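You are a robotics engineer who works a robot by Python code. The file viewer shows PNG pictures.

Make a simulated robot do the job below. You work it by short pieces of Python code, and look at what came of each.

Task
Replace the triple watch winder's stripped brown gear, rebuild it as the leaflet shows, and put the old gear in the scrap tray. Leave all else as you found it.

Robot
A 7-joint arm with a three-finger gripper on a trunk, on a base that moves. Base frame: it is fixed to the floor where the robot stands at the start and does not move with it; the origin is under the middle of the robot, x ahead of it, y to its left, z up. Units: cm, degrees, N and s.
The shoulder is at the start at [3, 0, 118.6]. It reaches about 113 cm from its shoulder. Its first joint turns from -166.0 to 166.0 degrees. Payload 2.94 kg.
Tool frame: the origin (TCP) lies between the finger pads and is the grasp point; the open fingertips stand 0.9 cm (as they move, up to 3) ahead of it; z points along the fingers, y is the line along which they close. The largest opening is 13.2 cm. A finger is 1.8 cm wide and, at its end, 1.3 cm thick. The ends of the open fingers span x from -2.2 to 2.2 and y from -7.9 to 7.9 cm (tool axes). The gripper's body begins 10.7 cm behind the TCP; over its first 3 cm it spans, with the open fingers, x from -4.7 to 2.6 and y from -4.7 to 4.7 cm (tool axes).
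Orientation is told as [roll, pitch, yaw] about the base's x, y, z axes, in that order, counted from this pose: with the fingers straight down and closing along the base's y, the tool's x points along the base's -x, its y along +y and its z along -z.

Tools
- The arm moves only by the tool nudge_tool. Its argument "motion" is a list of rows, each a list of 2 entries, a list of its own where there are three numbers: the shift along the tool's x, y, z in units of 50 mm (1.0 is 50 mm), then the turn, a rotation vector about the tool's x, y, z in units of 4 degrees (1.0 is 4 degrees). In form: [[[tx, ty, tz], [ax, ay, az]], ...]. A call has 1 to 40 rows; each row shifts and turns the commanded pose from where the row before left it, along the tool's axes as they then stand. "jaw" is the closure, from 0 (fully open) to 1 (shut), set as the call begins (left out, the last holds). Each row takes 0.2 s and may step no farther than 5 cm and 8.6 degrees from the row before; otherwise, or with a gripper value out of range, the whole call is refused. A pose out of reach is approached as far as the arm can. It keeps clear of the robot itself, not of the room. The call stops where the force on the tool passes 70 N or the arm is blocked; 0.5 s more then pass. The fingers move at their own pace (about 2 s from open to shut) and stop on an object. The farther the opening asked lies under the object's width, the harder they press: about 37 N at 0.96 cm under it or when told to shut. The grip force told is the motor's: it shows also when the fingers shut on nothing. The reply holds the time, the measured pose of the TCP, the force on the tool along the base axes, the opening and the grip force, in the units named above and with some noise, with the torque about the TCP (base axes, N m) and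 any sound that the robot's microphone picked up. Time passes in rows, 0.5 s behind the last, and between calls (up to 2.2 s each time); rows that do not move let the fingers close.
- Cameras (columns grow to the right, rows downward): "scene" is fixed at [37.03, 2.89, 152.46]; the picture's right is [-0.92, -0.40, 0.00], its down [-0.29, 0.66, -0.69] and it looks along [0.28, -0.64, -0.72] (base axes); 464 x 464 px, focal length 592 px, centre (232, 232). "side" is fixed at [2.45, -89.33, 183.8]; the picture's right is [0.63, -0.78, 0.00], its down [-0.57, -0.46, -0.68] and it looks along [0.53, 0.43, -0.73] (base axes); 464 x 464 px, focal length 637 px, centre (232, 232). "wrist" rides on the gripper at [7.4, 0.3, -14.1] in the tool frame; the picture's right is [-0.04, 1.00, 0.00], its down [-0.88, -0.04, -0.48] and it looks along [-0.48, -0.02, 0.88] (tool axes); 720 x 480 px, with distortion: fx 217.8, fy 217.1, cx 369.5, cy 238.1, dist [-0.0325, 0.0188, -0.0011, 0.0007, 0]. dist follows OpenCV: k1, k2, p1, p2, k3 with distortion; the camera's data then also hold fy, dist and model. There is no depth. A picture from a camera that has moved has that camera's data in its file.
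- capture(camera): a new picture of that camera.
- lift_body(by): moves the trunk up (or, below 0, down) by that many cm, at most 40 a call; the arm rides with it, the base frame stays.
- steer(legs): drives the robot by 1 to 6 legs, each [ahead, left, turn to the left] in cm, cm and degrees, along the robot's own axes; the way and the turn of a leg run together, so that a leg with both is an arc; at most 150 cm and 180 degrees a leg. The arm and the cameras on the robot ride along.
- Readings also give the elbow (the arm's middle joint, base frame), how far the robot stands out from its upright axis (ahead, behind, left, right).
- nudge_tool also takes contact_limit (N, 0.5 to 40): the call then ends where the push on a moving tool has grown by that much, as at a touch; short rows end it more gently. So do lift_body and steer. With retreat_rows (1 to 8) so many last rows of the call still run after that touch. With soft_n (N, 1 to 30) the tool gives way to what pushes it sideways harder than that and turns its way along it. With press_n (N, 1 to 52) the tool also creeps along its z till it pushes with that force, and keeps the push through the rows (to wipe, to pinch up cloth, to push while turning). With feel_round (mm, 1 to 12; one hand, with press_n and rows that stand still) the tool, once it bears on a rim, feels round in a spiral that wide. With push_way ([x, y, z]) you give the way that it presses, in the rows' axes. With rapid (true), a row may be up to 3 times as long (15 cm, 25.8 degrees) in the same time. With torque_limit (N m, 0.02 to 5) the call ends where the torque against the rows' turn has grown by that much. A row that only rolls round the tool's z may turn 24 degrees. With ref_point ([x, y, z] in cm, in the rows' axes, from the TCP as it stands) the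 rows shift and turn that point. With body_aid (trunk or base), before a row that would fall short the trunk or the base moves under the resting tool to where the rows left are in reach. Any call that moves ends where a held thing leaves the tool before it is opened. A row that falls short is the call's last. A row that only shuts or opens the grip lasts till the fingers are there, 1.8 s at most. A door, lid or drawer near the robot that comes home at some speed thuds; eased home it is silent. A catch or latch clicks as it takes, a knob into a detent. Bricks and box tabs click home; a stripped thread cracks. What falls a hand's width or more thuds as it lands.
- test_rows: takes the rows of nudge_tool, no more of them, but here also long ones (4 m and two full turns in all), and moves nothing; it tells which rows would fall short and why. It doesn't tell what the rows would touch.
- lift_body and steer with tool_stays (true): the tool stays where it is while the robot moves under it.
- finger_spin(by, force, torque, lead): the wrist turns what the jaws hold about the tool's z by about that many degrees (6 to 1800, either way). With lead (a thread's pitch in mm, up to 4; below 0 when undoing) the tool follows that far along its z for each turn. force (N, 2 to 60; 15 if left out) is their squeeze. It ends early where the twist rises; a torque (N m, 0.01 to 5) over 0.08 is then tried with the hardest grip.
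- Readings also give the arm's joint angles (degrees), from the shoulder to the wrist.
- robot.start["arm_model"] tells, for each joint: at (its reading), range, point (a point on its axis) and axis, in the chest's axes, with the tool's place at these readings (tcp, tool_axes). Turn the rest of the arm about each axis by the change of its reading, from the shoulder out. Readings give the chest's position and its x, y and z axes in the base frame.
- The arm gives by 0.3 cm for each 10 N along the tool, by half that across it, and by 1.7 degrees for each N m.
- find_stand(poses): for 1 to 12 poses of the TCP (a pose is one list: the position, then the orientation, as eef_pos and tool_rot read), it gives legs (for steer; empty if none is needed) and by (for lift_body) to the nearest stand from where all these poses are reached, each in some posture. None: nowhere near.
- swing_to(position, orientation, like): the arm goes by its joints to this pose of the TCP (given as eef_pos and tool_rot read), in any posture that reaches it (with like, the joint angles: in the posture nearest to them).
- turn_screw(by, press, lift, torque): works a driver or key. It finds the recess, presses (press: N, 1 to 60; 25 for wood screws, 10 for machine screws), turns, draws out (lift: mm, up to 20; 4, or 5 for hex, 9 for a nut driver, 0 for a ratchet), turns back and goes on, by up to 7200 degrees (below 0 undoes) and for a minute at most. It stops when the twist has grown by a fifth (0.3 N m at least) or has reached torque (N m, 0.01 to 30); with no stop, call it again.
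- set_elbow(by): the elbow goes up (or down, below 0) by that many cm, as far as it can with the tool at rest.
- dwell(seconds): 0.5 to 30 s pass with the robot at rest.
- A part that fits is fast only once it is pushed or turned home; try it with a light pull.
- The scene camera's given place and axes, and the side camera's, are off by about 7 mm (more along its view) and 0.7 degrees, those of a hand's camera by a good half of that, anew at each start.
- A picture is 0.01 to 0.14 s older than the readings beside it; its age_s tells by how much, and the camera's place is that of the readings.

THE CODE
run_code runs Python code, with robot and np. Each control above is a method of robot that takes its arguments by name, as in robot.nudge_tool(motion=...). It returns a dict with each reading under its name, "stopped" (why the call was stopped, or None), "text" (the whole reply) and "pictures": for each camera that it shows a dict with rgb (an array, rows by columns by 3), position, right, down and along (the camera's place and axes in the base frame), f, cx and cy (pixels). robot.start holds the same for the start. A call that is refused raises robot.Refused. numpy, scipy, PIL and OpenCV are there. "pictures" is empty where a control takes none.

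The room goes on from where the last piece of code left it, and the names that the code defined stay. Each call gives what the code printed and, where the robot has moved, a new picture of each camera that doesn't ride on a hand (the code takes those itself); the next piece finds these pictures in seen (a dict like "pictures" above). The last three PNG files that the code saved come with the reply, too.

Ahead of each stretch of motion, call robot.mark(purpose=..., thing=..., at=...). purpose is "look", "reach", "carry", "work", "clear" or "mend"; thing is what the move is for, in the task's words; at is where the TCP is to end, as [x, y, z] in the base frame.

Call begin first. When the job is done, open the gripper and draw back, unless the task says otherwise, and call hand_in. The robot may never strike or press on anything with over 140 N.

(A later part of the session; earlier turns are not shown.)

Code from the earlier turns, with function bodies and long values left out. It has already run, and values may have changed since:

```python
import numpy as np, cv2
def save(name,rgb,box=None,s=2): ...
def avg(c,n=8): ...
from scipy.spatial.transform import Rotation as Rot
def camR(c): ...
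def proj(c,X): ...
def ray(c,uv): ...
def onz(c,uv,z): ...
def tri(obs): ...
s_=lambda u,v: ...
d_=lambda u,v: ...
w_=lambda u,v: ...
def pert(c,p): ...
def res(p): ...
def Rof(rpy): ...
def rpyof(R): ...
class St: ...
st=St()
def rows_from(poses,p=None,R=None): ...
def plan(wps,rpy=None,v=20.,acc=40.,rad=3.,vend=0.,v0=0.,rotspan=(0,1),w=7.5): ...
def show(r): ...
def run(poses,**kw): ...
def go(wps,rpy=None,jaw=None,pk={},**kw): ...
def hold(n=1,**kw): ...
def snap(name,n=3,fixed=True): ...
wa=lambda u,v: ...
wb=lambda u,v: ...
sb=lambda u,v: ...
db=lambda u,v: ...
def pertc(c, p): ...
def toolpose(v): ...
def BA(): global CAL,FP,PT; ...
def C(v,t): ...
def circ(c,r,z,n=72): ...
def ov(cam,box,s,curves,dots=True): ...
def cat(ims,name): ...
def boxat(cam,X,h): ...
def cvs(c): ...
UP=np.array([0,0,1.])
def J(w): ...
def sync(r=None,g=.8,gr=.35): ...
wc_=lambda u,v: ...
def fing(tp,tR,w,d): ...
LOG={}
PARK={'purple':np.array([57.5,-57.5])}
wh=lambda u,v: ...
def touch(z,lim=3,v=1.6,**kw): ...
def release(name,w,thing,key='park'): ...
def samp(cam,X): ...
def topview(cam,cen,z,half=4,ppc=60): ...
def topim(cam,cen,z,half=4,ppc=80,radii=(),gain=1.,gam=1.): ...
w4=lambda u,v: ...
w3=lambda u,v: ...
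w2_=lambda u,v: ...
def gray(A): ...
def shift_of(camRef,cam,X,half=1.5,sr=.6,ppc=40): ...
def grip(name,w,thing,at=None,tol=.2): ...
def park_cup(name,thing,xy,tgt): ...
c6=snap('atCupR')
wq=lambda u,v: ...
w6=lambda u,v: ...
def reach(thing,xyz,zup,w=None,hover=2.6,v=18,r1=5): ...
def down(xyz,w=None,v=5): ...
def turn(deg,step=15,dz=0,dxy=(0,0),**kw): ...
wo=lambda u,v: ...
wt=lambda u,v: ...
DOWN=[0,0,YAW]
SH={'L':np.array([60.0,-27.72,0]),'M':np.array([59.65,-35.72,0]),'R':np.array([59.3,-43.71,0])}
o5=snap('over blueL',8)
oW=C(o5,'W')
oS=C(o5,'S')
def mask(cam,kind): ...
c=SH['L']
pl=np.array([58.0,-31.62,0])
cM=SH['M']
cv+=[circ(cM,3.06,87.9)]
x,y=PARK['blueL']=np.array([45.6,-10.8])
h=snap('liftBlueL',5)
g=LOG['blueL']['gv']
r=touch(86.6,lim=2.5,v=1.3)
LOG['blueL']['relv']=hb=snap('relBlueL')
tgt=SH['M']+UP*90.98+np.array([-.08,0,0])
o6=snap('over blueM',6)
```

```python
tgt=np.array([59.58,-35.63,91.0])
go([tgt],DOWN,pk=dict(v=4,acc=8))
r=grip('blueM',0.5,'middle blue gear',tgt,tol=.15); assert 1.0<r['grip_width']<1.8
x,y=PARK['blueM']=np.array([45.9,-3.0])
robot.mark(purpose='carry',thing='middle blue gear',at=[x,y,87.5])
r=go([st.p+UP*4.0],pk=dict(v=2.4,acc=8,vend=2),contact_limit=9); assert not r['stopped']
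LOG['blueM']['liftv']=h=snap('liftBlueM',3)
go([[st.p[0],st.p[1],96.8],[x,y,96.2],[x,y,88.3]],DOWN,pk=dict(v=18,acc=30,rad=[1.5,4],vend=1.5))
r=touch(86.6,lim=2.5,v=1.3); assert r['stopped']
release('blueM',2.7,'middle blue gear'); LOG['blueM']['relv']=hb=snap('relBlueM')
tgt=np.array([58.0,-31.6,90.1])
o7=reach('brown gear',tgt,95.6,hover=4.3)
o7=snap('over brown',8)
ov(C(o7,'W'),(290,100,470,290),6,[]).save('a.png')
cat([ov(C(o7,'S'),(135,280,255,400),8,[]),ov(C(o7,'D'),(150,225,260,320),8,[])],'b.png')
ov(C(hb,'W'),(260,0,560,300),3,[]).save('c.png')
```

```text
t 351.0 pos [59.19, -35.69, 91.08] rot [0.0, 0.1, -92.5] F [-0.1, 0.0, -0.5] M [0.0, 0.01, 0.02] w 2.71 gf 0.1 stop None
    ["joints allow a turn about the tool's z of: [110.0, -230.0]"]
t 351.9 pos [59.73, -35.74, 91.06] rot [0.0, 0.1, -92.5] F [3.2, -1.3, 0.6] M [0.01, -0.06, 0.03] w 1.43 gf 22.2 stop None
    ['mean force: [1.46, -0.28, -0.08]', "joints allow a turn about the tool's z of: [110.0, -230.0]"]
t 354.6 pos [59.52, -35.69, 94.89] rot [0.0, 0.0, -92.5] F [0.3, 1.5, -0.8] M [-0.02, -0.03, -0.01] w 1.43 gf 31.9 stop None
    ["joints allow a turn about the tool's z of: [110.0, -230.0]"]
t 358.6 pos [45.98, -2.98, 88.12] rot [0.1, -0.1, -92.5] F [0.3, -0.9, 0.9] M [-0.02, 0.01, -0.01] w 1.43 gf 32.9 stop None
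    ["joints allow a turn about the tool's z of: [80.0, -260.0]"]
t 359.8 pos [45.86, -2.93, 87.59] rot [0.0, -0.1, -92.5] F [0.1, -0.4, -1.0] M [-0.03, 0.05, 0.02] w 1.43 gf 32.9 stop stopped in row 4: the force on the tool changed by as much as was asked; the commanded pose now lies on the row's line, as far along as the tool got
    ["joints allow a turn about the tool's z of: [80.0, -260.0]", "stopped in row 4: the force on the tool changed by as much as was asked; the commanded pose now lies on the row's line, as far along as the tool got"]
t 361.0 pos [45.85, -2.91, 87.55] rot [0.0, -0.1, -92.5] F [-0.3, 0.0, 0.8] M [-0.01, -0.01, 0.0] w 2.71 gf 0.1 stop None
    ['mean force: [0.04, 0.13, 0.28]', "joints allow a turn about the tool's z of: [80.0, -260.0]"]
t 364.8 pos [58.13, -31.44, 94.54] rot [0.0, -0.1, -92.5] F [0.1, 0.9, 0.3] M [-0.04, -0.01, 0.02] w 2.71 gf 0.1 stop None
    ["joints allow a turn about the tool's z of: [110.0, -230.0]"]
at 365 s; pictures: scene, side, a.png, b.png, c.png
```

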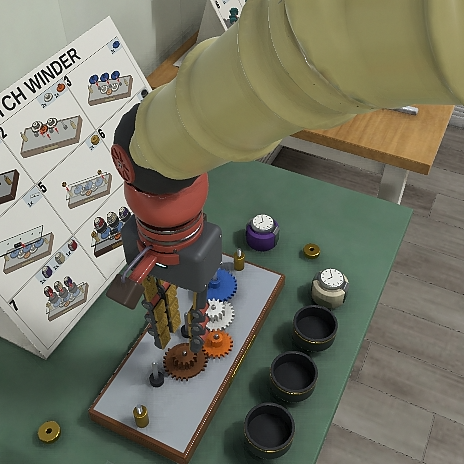

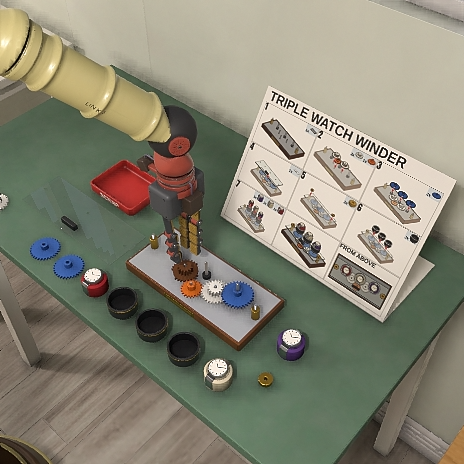

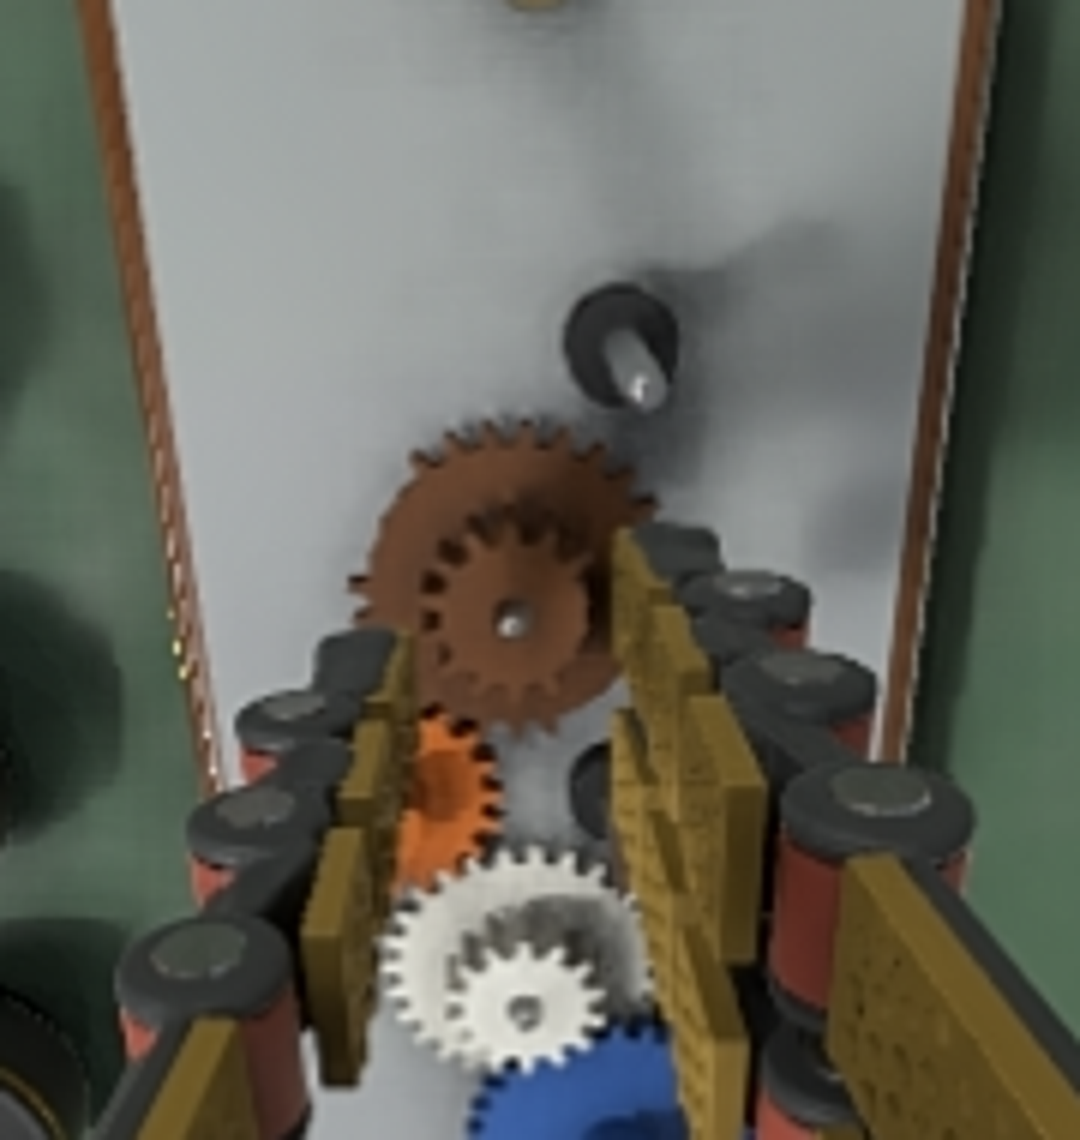

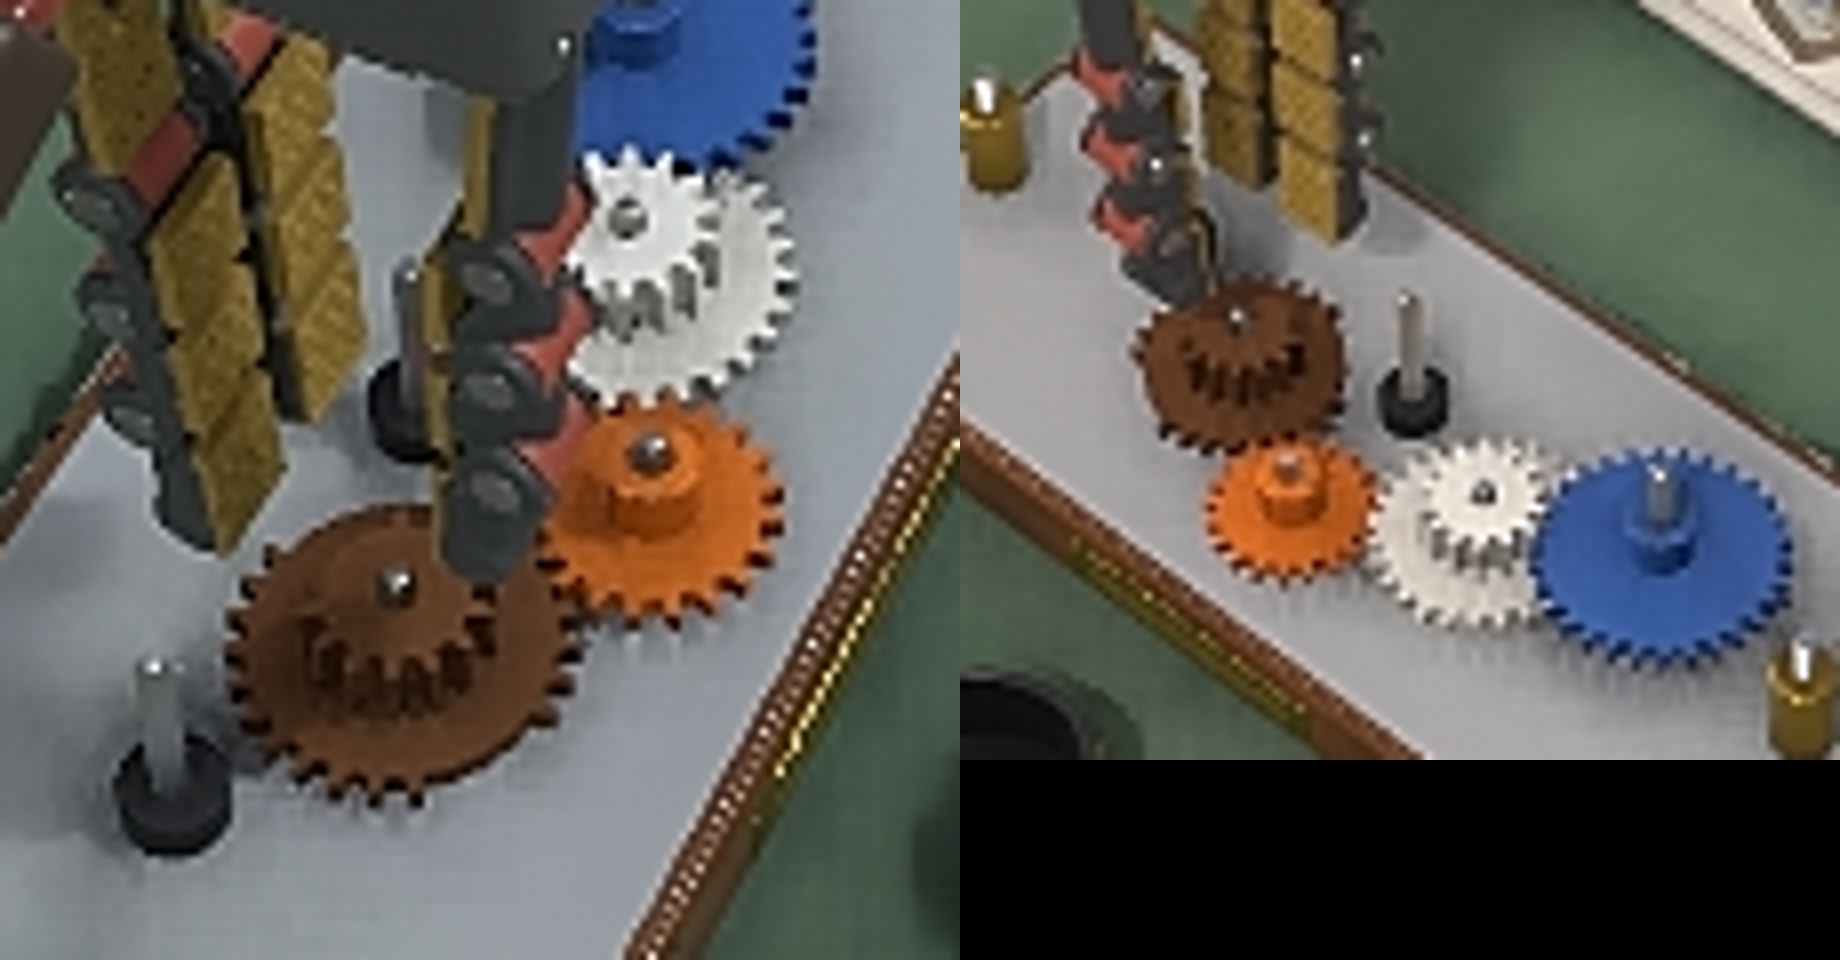

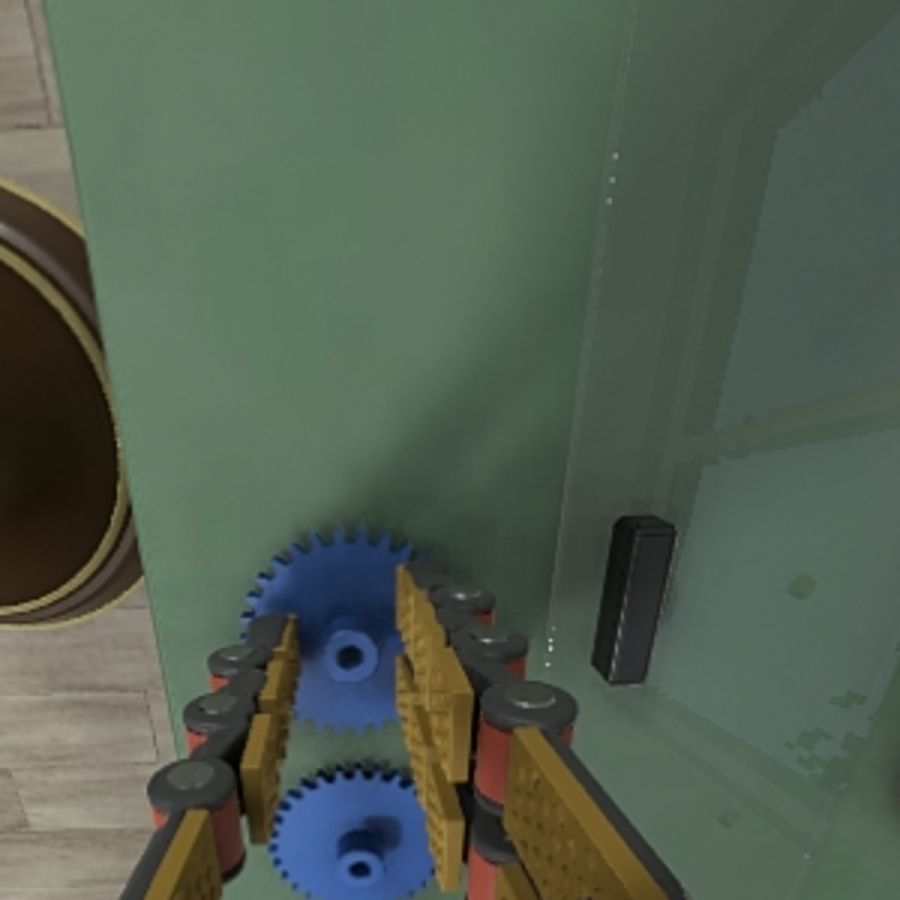

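```python
def sync(r=None,g=.3,gr=.2):
    r=r or st.last
    st.p=st.p+g*(np.array(r['eef_pos'])-st.p)
    rv=Rot.from_matrix(st.R.T@Rof(r['tool_rot'])).as_rotvec()
    st.R=st.R@Rot.from_rotvec(rv*gr).as_matrix()
def run(poses,**kw):
    p0=st.p.copy()
    r=robot.nudge_tool(motion=rows_from(poses),**kw)
    st.p,st.R=poses[-1][0].copy(),poses[-1][1].copy(); st.last=r
    m=np.array(r['eef_pos'],float)
    if 'press_n' in kw or 'soft_n' in kw: st.p=m
    elif r['stopped']:
        path=np.array([p0]+[q for q,_ in poses]); T=np.linspace(0,len(path)-1,400)
        D=np.stack([np.interp(T,np.arange(len(path)),path[:,j]) for j in range(3)],1)
        st.p=D[np.argmin(np.linalg.norm(D-m,axis=1))]
    show(r); return r
def show(r):
    print('t',r['clock'],'pos',r['eef_pos'],'rot',r['tool_rot'],'F',r['contact_force'],'M',r['moment'],'w',r['grip_width'],'gf',r['grip_force'],'stop',(r['stopped'] or '')[:70],'| err',np.array(r['eef_pos'])-st.p)
    ex=[l for l in r['text'].split('\n') if l.split(':')[0] not in ('clock','eef_pos','tool_rot','contact_force','moment','grip_width','grip_force','joint angles','elbow','trunk travel left (down, up)','robot x, y, heading','stands out','chest position','chest axes') and not l.startswith('joints allow') and 'force on the tool changed' not in l]
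    if ex: print('   ',ex)
cen=np.array([57.3,-36.5,0])
cat([topim(C(o6,'W'),[57.8,-33.5],86.85,5.5,75),topim(C(o6,'W'),[57.8,-33.5],88.3,5.5,75)],'a.png')
cat([topim(C(c6,'W'),[57.8,-35.5],86.85,6,70),topim(C(c6,'W'),[57.8,-35.5],88.0,6,70)],'b.png')
```

```text
at 365 s; pictures: a.png, b.png
```

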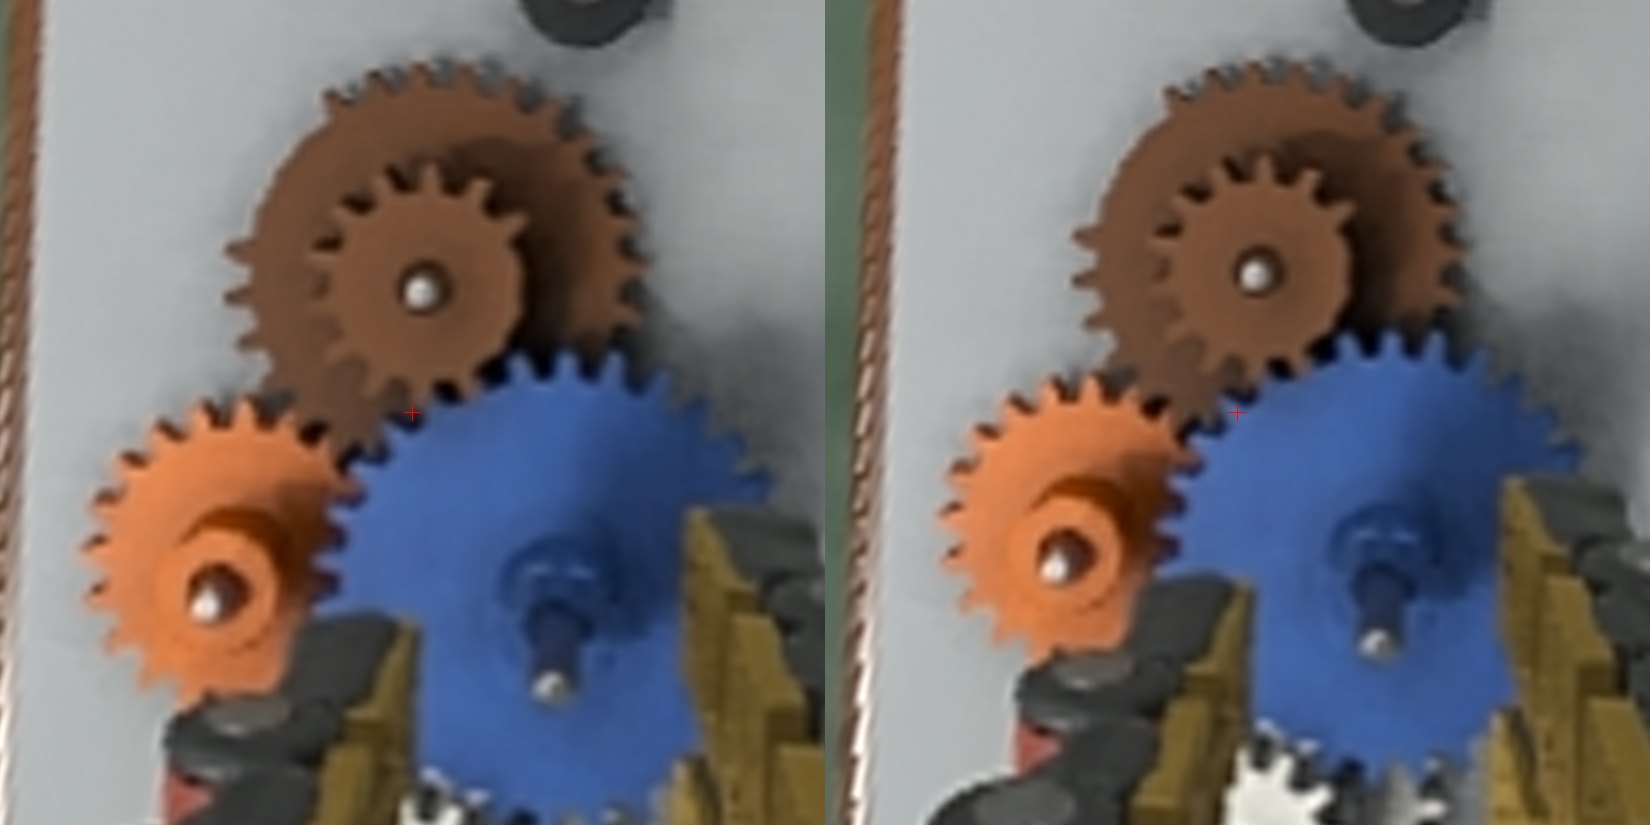

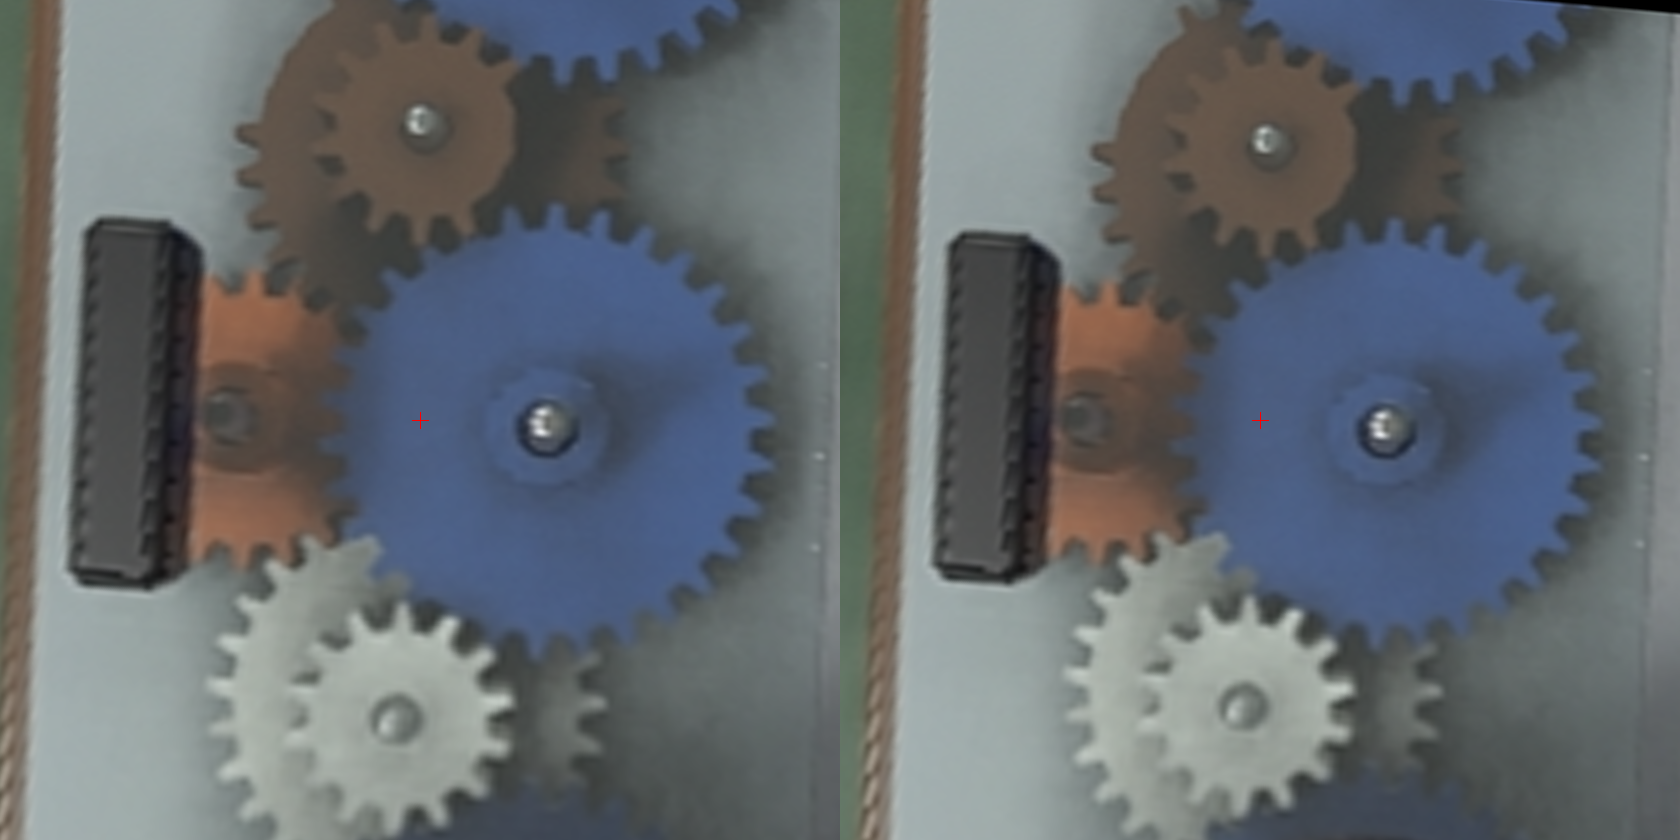

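```python
PINL=np.array([58.0,-31.62,0])
tgt=PINL+UP*90.2
go([tgt],DOWN,jaw=J(4.3),pk=dict(v=3.5,acc=6))
r=grip('brown',1.9,'brown gear',tgt,tol=.3); assert 2.2<r['grip_width']<3.3
robot.mark(purpose='carry',thing='brown gear',at=[69.3,-4.3,88.0])
r=go([st.p+UP*3.2],pk=dict(v=2.4,acc=8,vend=2),contact_limit=9)
LOG['brown']['liftv']=h=snap('liftBrown',5); g=LOG['brown']['gv']
cat([ov(C(g,'W'),(300,120,460,300),5,[]),ov(C(h,'W'),(300,120,460,300),5,[])],'a.png')
cat([ov(C(g,'S'),(125,290,245,410),6.5,[]),ov(C(h,'S'),(125,290,245,410),6.5,[])],'b.png')
tv=C(LOG['glass']['parkv'],'W'); tv2=C(LOG['nutL']['relv'],'W')
print([onz(tv,(200+u/3,v/3),86.0) for u,v in [(1010,420),(1545,390),(1220,875),(880,890)]])
print(tri([(tv,np.array((200+1155/3,835/3))),(tv2,np.array((200+780/3,815/3)))]),tri([(tv,np.array((200+1395/3,435/3))),(tv2,np.array((200+1082/3,860/3)))]))
```

```text
t 367.0 pos [57.96, -31.76, 90.49] rot [-0.1, 0.0, -92.5] F [-0.1, 0.0, -0.8] M [0.01, 0.01, 0.01] w 4.34 gf 0.2 stop  | err [-0.04 -0.14  0.29]
t 368.6 pos [58.04, -31.84, 90.46] rot [0.1, 0.1, -92.5] F [3.9, 0.5, -0.6] M [0.01, -0.13, -0.01] w 2.53 gf 21.5 stop  | err [ 0.04 -0.22  0.26]
    ['mean force: [2.0, 0.19, -0.02]']
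t 370.7 pos [57.87, -31.73, 93.57] rot [-0.1, 0.1, -92.5] F [0.4, 0.0, -0.5] M [-0.01, 0.01, -0.01] w 1.84 gf 0.0 stop  | err [-0.15  0.    0.04]
[array([64.26,  3.02, 86.  ]), array([74.46,  2.37, 86.  ]), array([ 74.43, -10.94,  86.  ]), array([ 63.98, -10.65,  86.  ])]
(array([72.74, -9.65, 85.53]), [[3.5, 0.4], [-0.5, -2.6]]) (array([74.08,  1.57, 84.59]), [[0.4, -0.1], [-0.1, -0.1]])
at 371 s; pictures: scene, side, a.png, b.png
```

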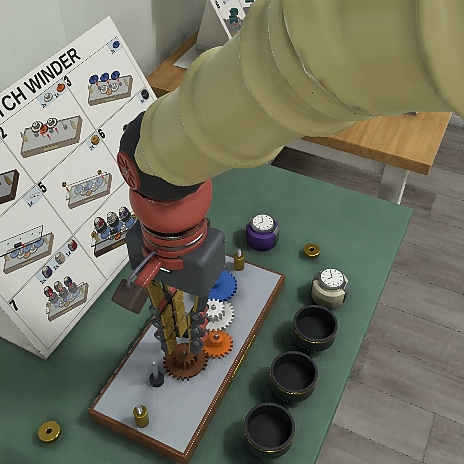

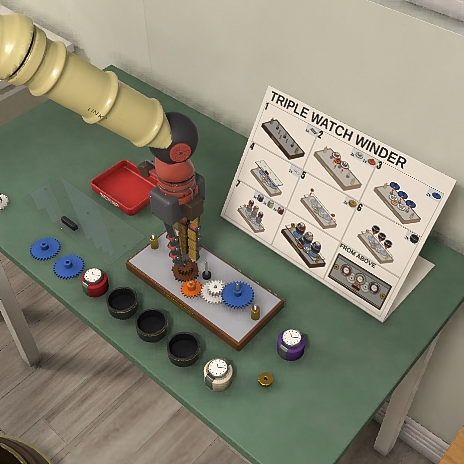

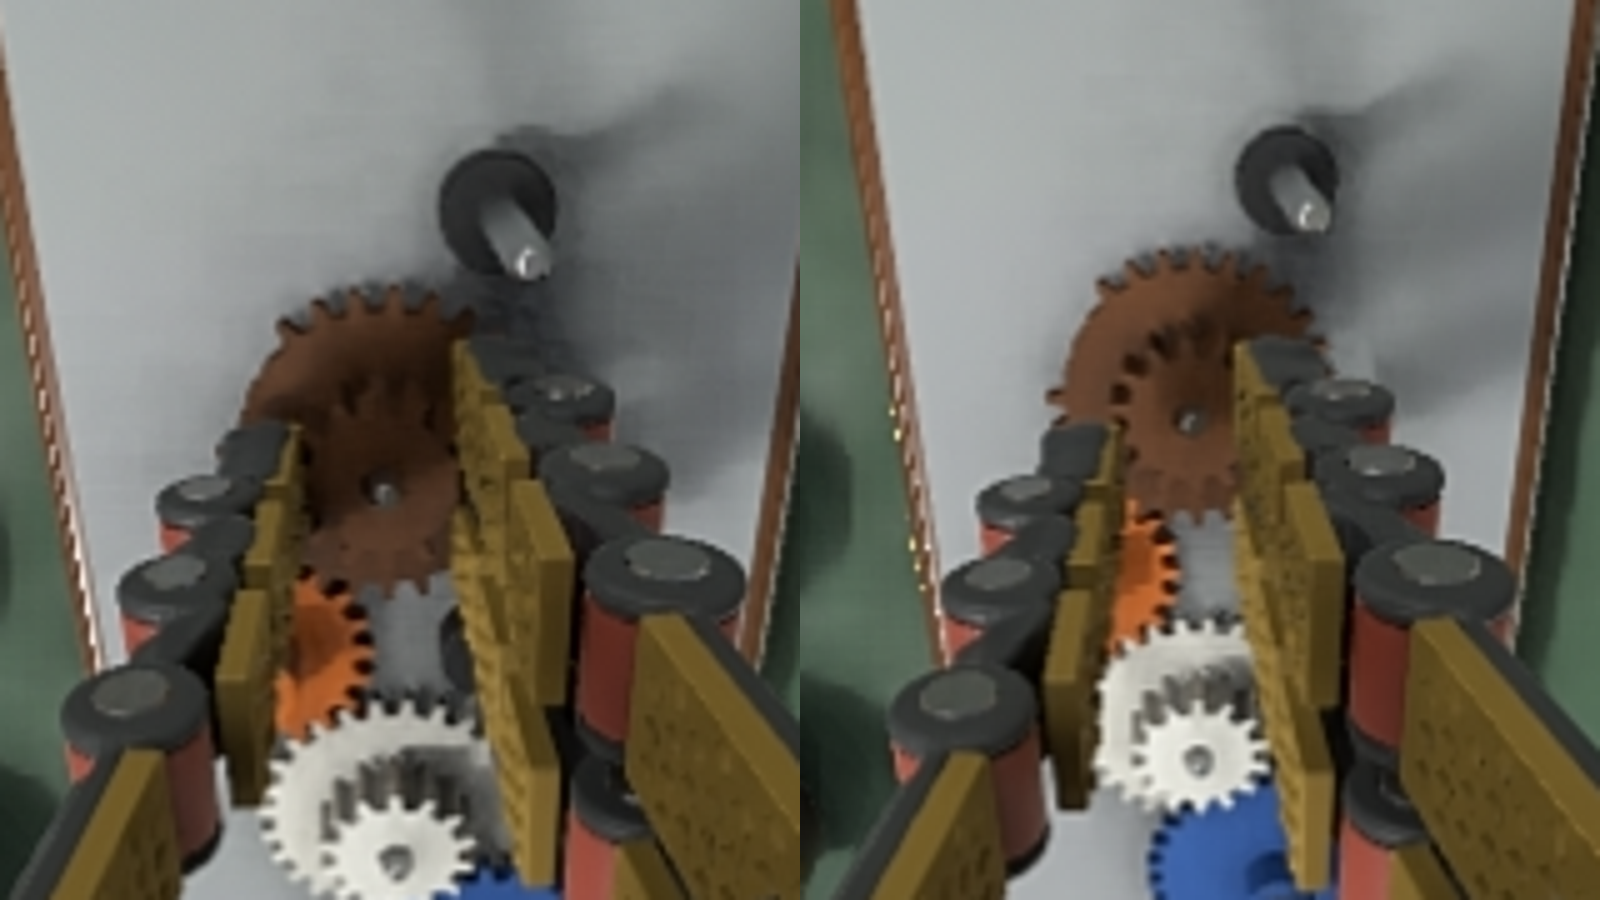

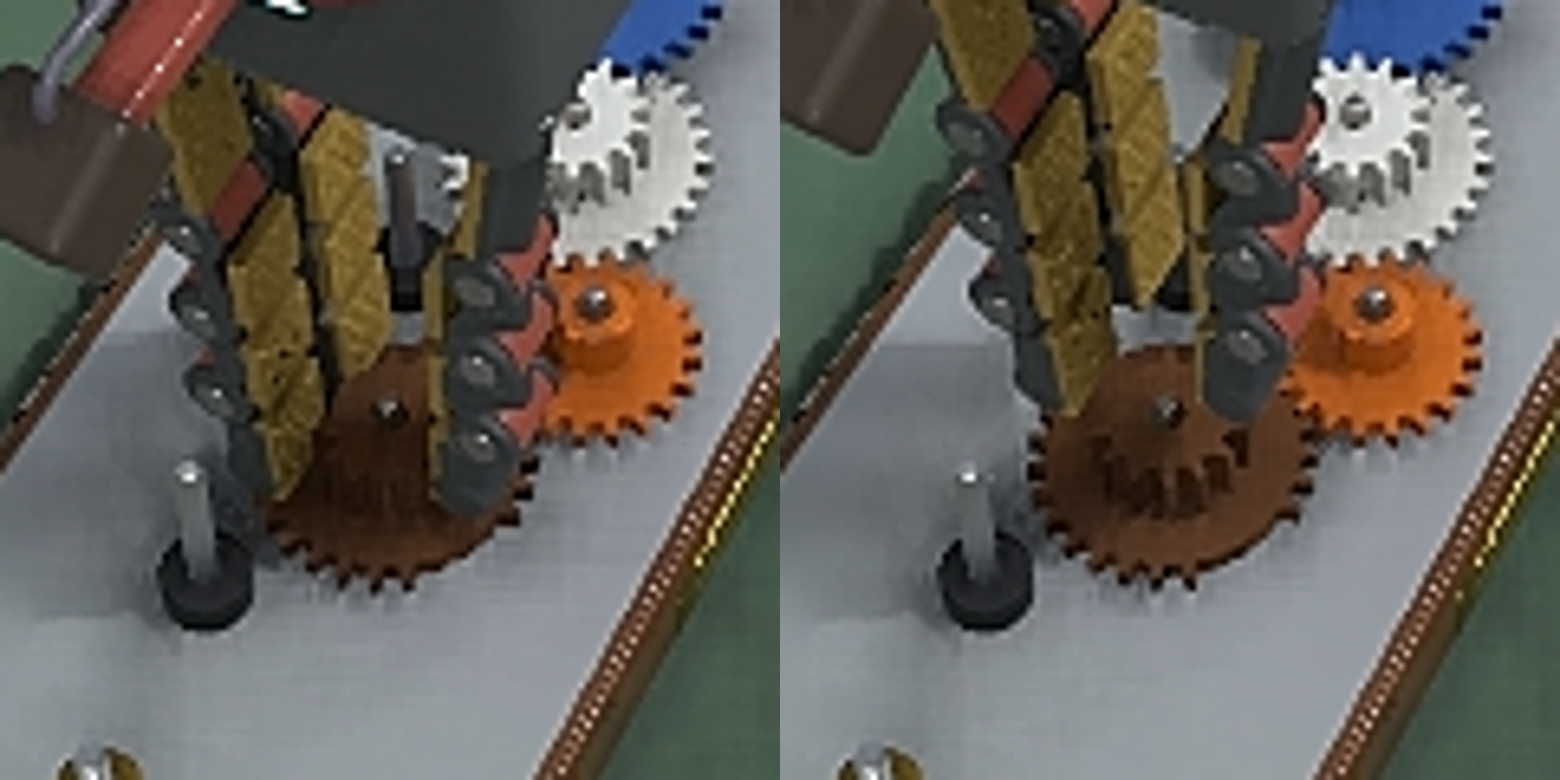

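```python
tgt=PINL+np.array([0,0.08,89.95])
robot.mark(purpose='mend',thing='brown gear',at=list(tgt))
go([tgt+UP*2.3],DOWN,jaw=J(4.0),pk=dict(v=2,acc=6,vend=1))
r=go([tgt],DOWN,pk=dict(v=2,acc=6),contact_limit=4)
r=hold(1,jaw=1.0); g=snap('grip brown2',4)
r=hold(2)
cat([ov(C(g,'W'),(320,160,440,280),6.5,[]),ov(C(g,'S'),(125,290,245,410),6.5,[])],'a.png')
```

```text
t 372.1 pos [57.7, -31.42, 92.28] rot [-0.1, 0.1, -92.5] F [-0.4, -0.2, 0.5] M [0.0, -0.02, -0.05] w 3.93 gf 0.1 stop  | err [-0.3   0.12  0.03]
t 374.0 pos [57.81, -31.51, 89.96] rot [-0.1, 0.1, -92.5] F [-0.7, -1.0, 1.1] M [-0.01, -0.05, -0.03] w 3.93 gf 0.1 stop  | err [-0.19  0.03  0.01]
t 375.2 pos [57.97, -31.55, 90.0] rot [0.1, 0.1, -92.5] F [4.2, -0.5, 0.6] M [-0.04, -0.08, 0.03] w 2.53 gf 36.8 stop  | err [-0.03 -0.01  0.05]
    ['mean force: [1.8, 0.23, 1.65]']
t 375.7 pos [57.97, -31.55, 90.0] rot [0.1, 0.1, -92.5] F [4.5, -0.2, 1.3] M [0.0, -0.08, 0.02] w 2.53 gf 36.1 stop  | err [-0.03 -0.01  0.05]
    ['mean force: [3.7, -0.35, 0.69]']
at 376 s; pictures: scene, side, a.png
```

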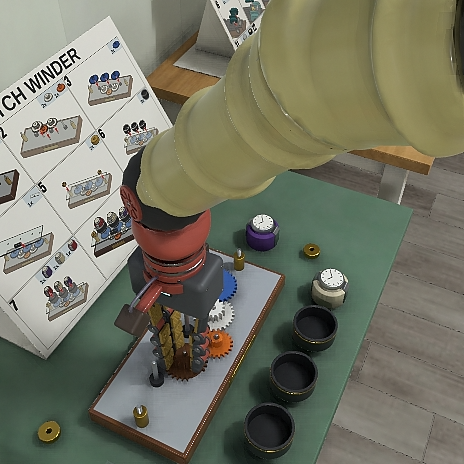

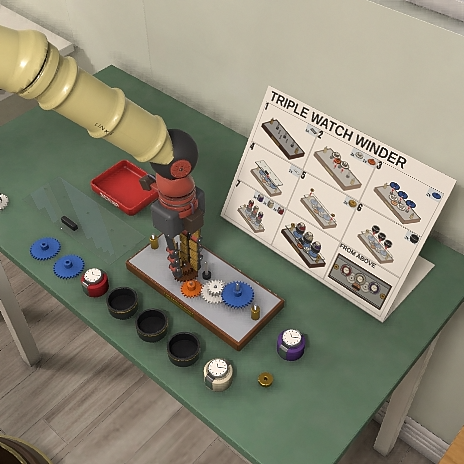

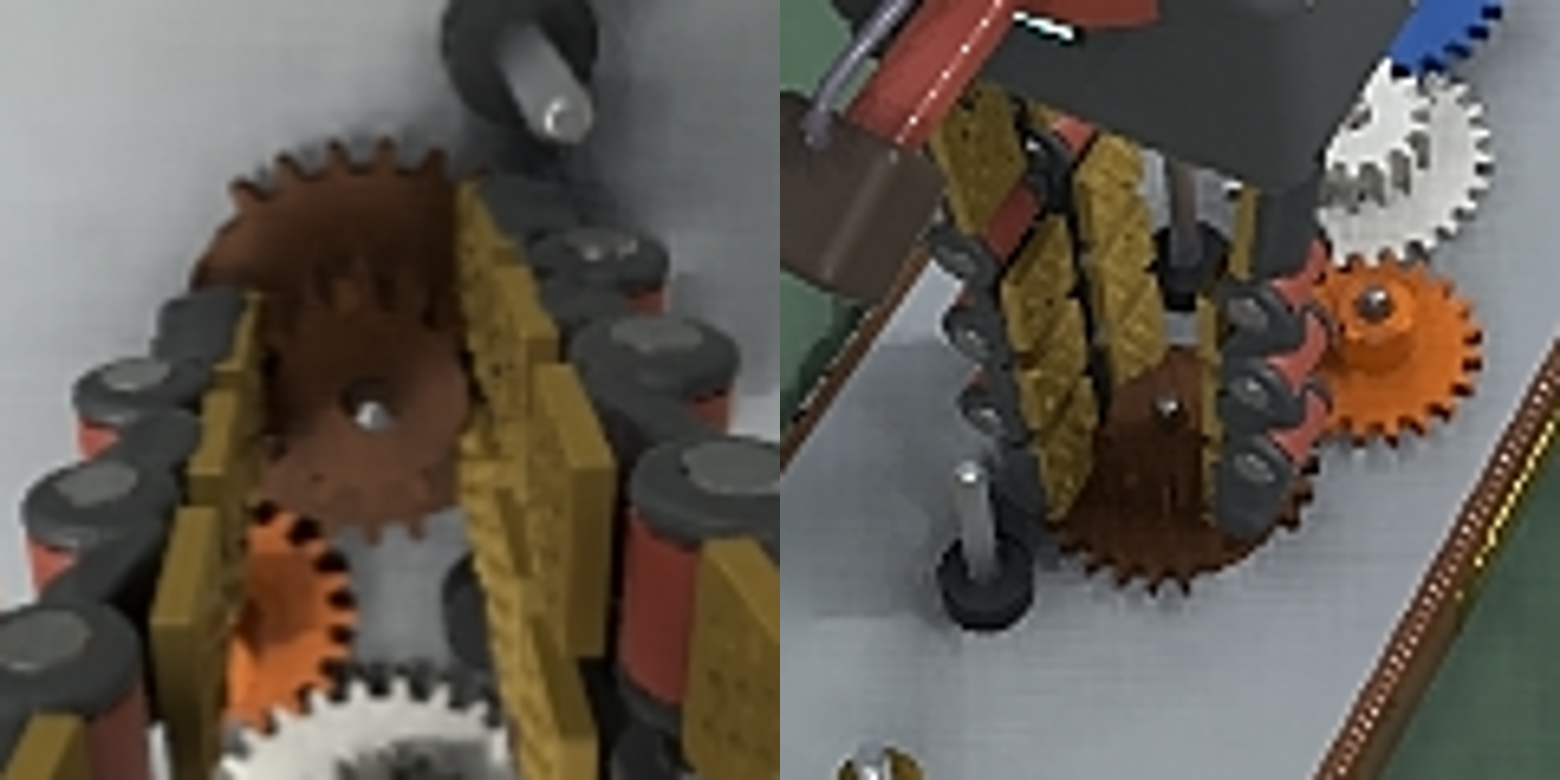

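```python
LOG['brown'].update(seat=np.array(st.last['eef_pos']),gv=g)
robot.mark(purpose='carry',thing='brown gear',at=[69.3,-4.3,88.0])
r=go([st.p+np.array([.07,0,.1]),st.p+np.array([.07,0,.8])],pk=dict(v=1.0,acc=5,rad=.05),contact_limit=14)
h=snap('liftBrown2',4)
cat([ov(C(h,'W'),(320,160,440,280),6.5,[]),ov(C(h,'S'),(125,290,245,410),6.5,[])],'a.png')
```

```text
t 377.2 pos [58.07, -31.62, 90.86] rot [0.0, 0.1, -92.5] F [3.1, -1.7, -0.9] M [0.01, -0.07, 0.05] w 2.53 gf 37.2 stop  | err [ 0.   -0.08  0.11]
at 377 s; pictures: scene, side, a.png
```

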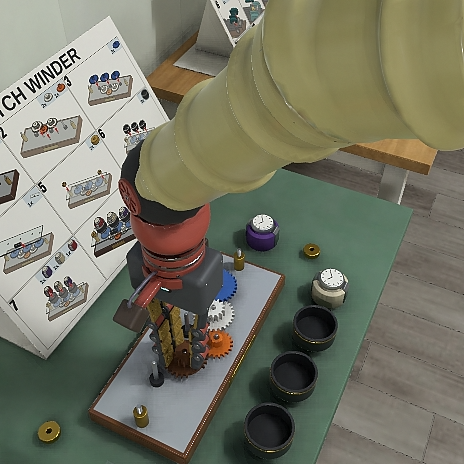

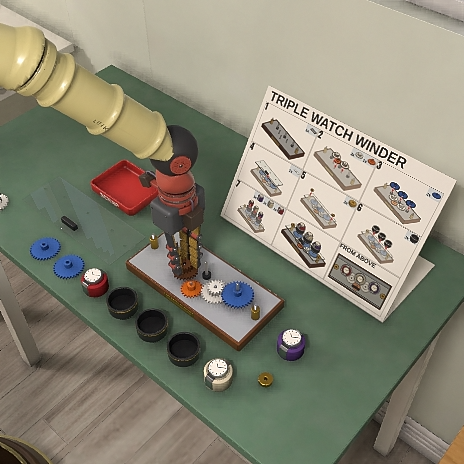

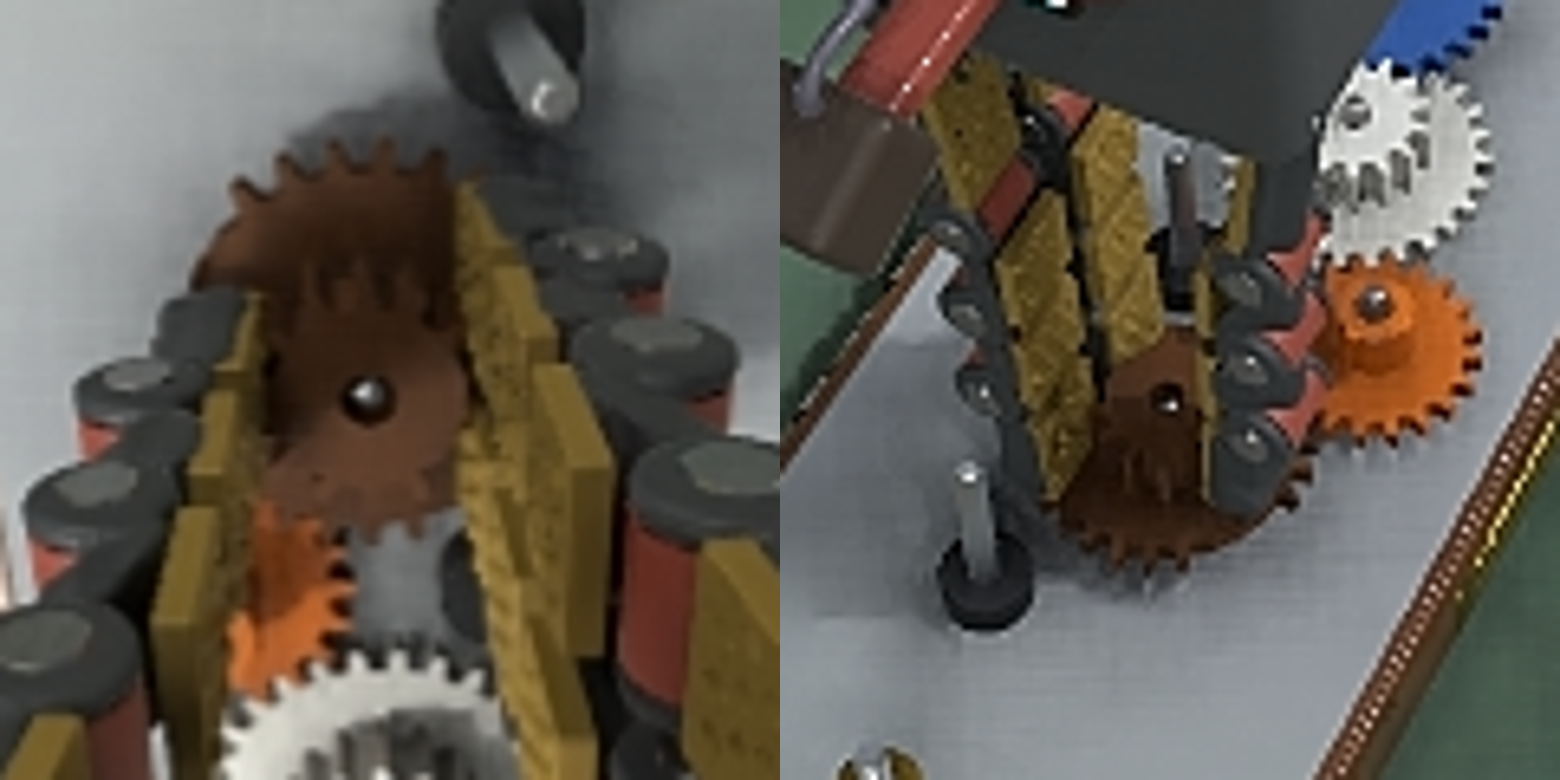

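```python
r=go([st.p+np.array([.05,-.04,1.9])],pk=dict(v=2.0,acc=8,vend=2),contact_limit=12); assert not r['stopped'] and r['grip_width']>2.3
LOG['brown']['liftv']=h=snap('liftBrown3',4)
x,y=69.3,-4.1
go([[st.p[0],st.p[1],97.2],[x,y,96.6],[x,y,88.9]],DOWN,pk=dict(v=16,acc=30,rad=[1.7,4],vend=1.5))
assert st.last['grip_width']>2.3
r=touch(86.9,lim=2.5,v=1.3); assert r['stopped']
release('brown',4.3,'brown gear'); hb=snap('relBrown')
ov(C(hb,'W'),(200,0,560,300),3.5,[]).save('a.png')
SP=np.array([47.8,16.7,0])
robot.mark(purpose='reach',thing='new gear',at=[47.8,16.7,87.6])
go([[st.p[0],st.p[1],93.6],[SP[0],SP[1],93.6],[SP[0],SP[1],91.3]],DOWN,pk=dict(v=18,acc=25,rad=[3.0,2.3]))
sync(); o8=snap('over spare',8)
ov(C(o8,'W'),(290,100,470,290),6,[]).save('b.png')
```

```text
t 378.9 pos [58.02, -31.47, 92.65] rot [-0.3, 0.2, -92.5] F [-0.3, 0.8, -0.1] M [0.01, 0.0, 0.02] w 2.53 gf 37.1 stop  | err [-0.1   0.11  0.  ]
t 383.0 pos [69.29, -4.39, 88.99] rot [-0.1, -0.1, -92.6] F [-1.0, 0.0, 0.8] M [0.0, -0.02, 0.0] w 2.53 gf 36.7 stop  | err [-0.01 -0.29  0.09]
t 384.8 pos [69.19, -4.23, 87.92] rot [-0.1, -0.1, -92.6] F [0.3, -1.2, 0.6] M [-0.03, -0.04, -0.02] w 2.53 gf 37.0 stop stopped in row 7: the force on the tool changed by as much as was aske | err [-0.11 -0.13  0.  ]
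t 385.8 pos [69.24, -4.18, 87.84] rot [-0.1, -0.1, -92.6] F [-0.7, 0.5, 2.2] M [-0.01, 0.01, 0.02] w 4.31 gf 0.0 stop  | err [-0.06 -0.08 -0.08]
    ['mean force: [0.16, -0.19, -0.06]']
t 389.0 pos [47.77, 16.89, 91.26] rot [-0.2, -0.2, -92.6] F [0.2, 0.3, 0.2] M [0.0, -0.01, 0.0] w 4.31 gf 0.0 stop  | err [-0.03  0.19 -0.04]
at 389 s; pictures: scene, side, a.png, b.png
```

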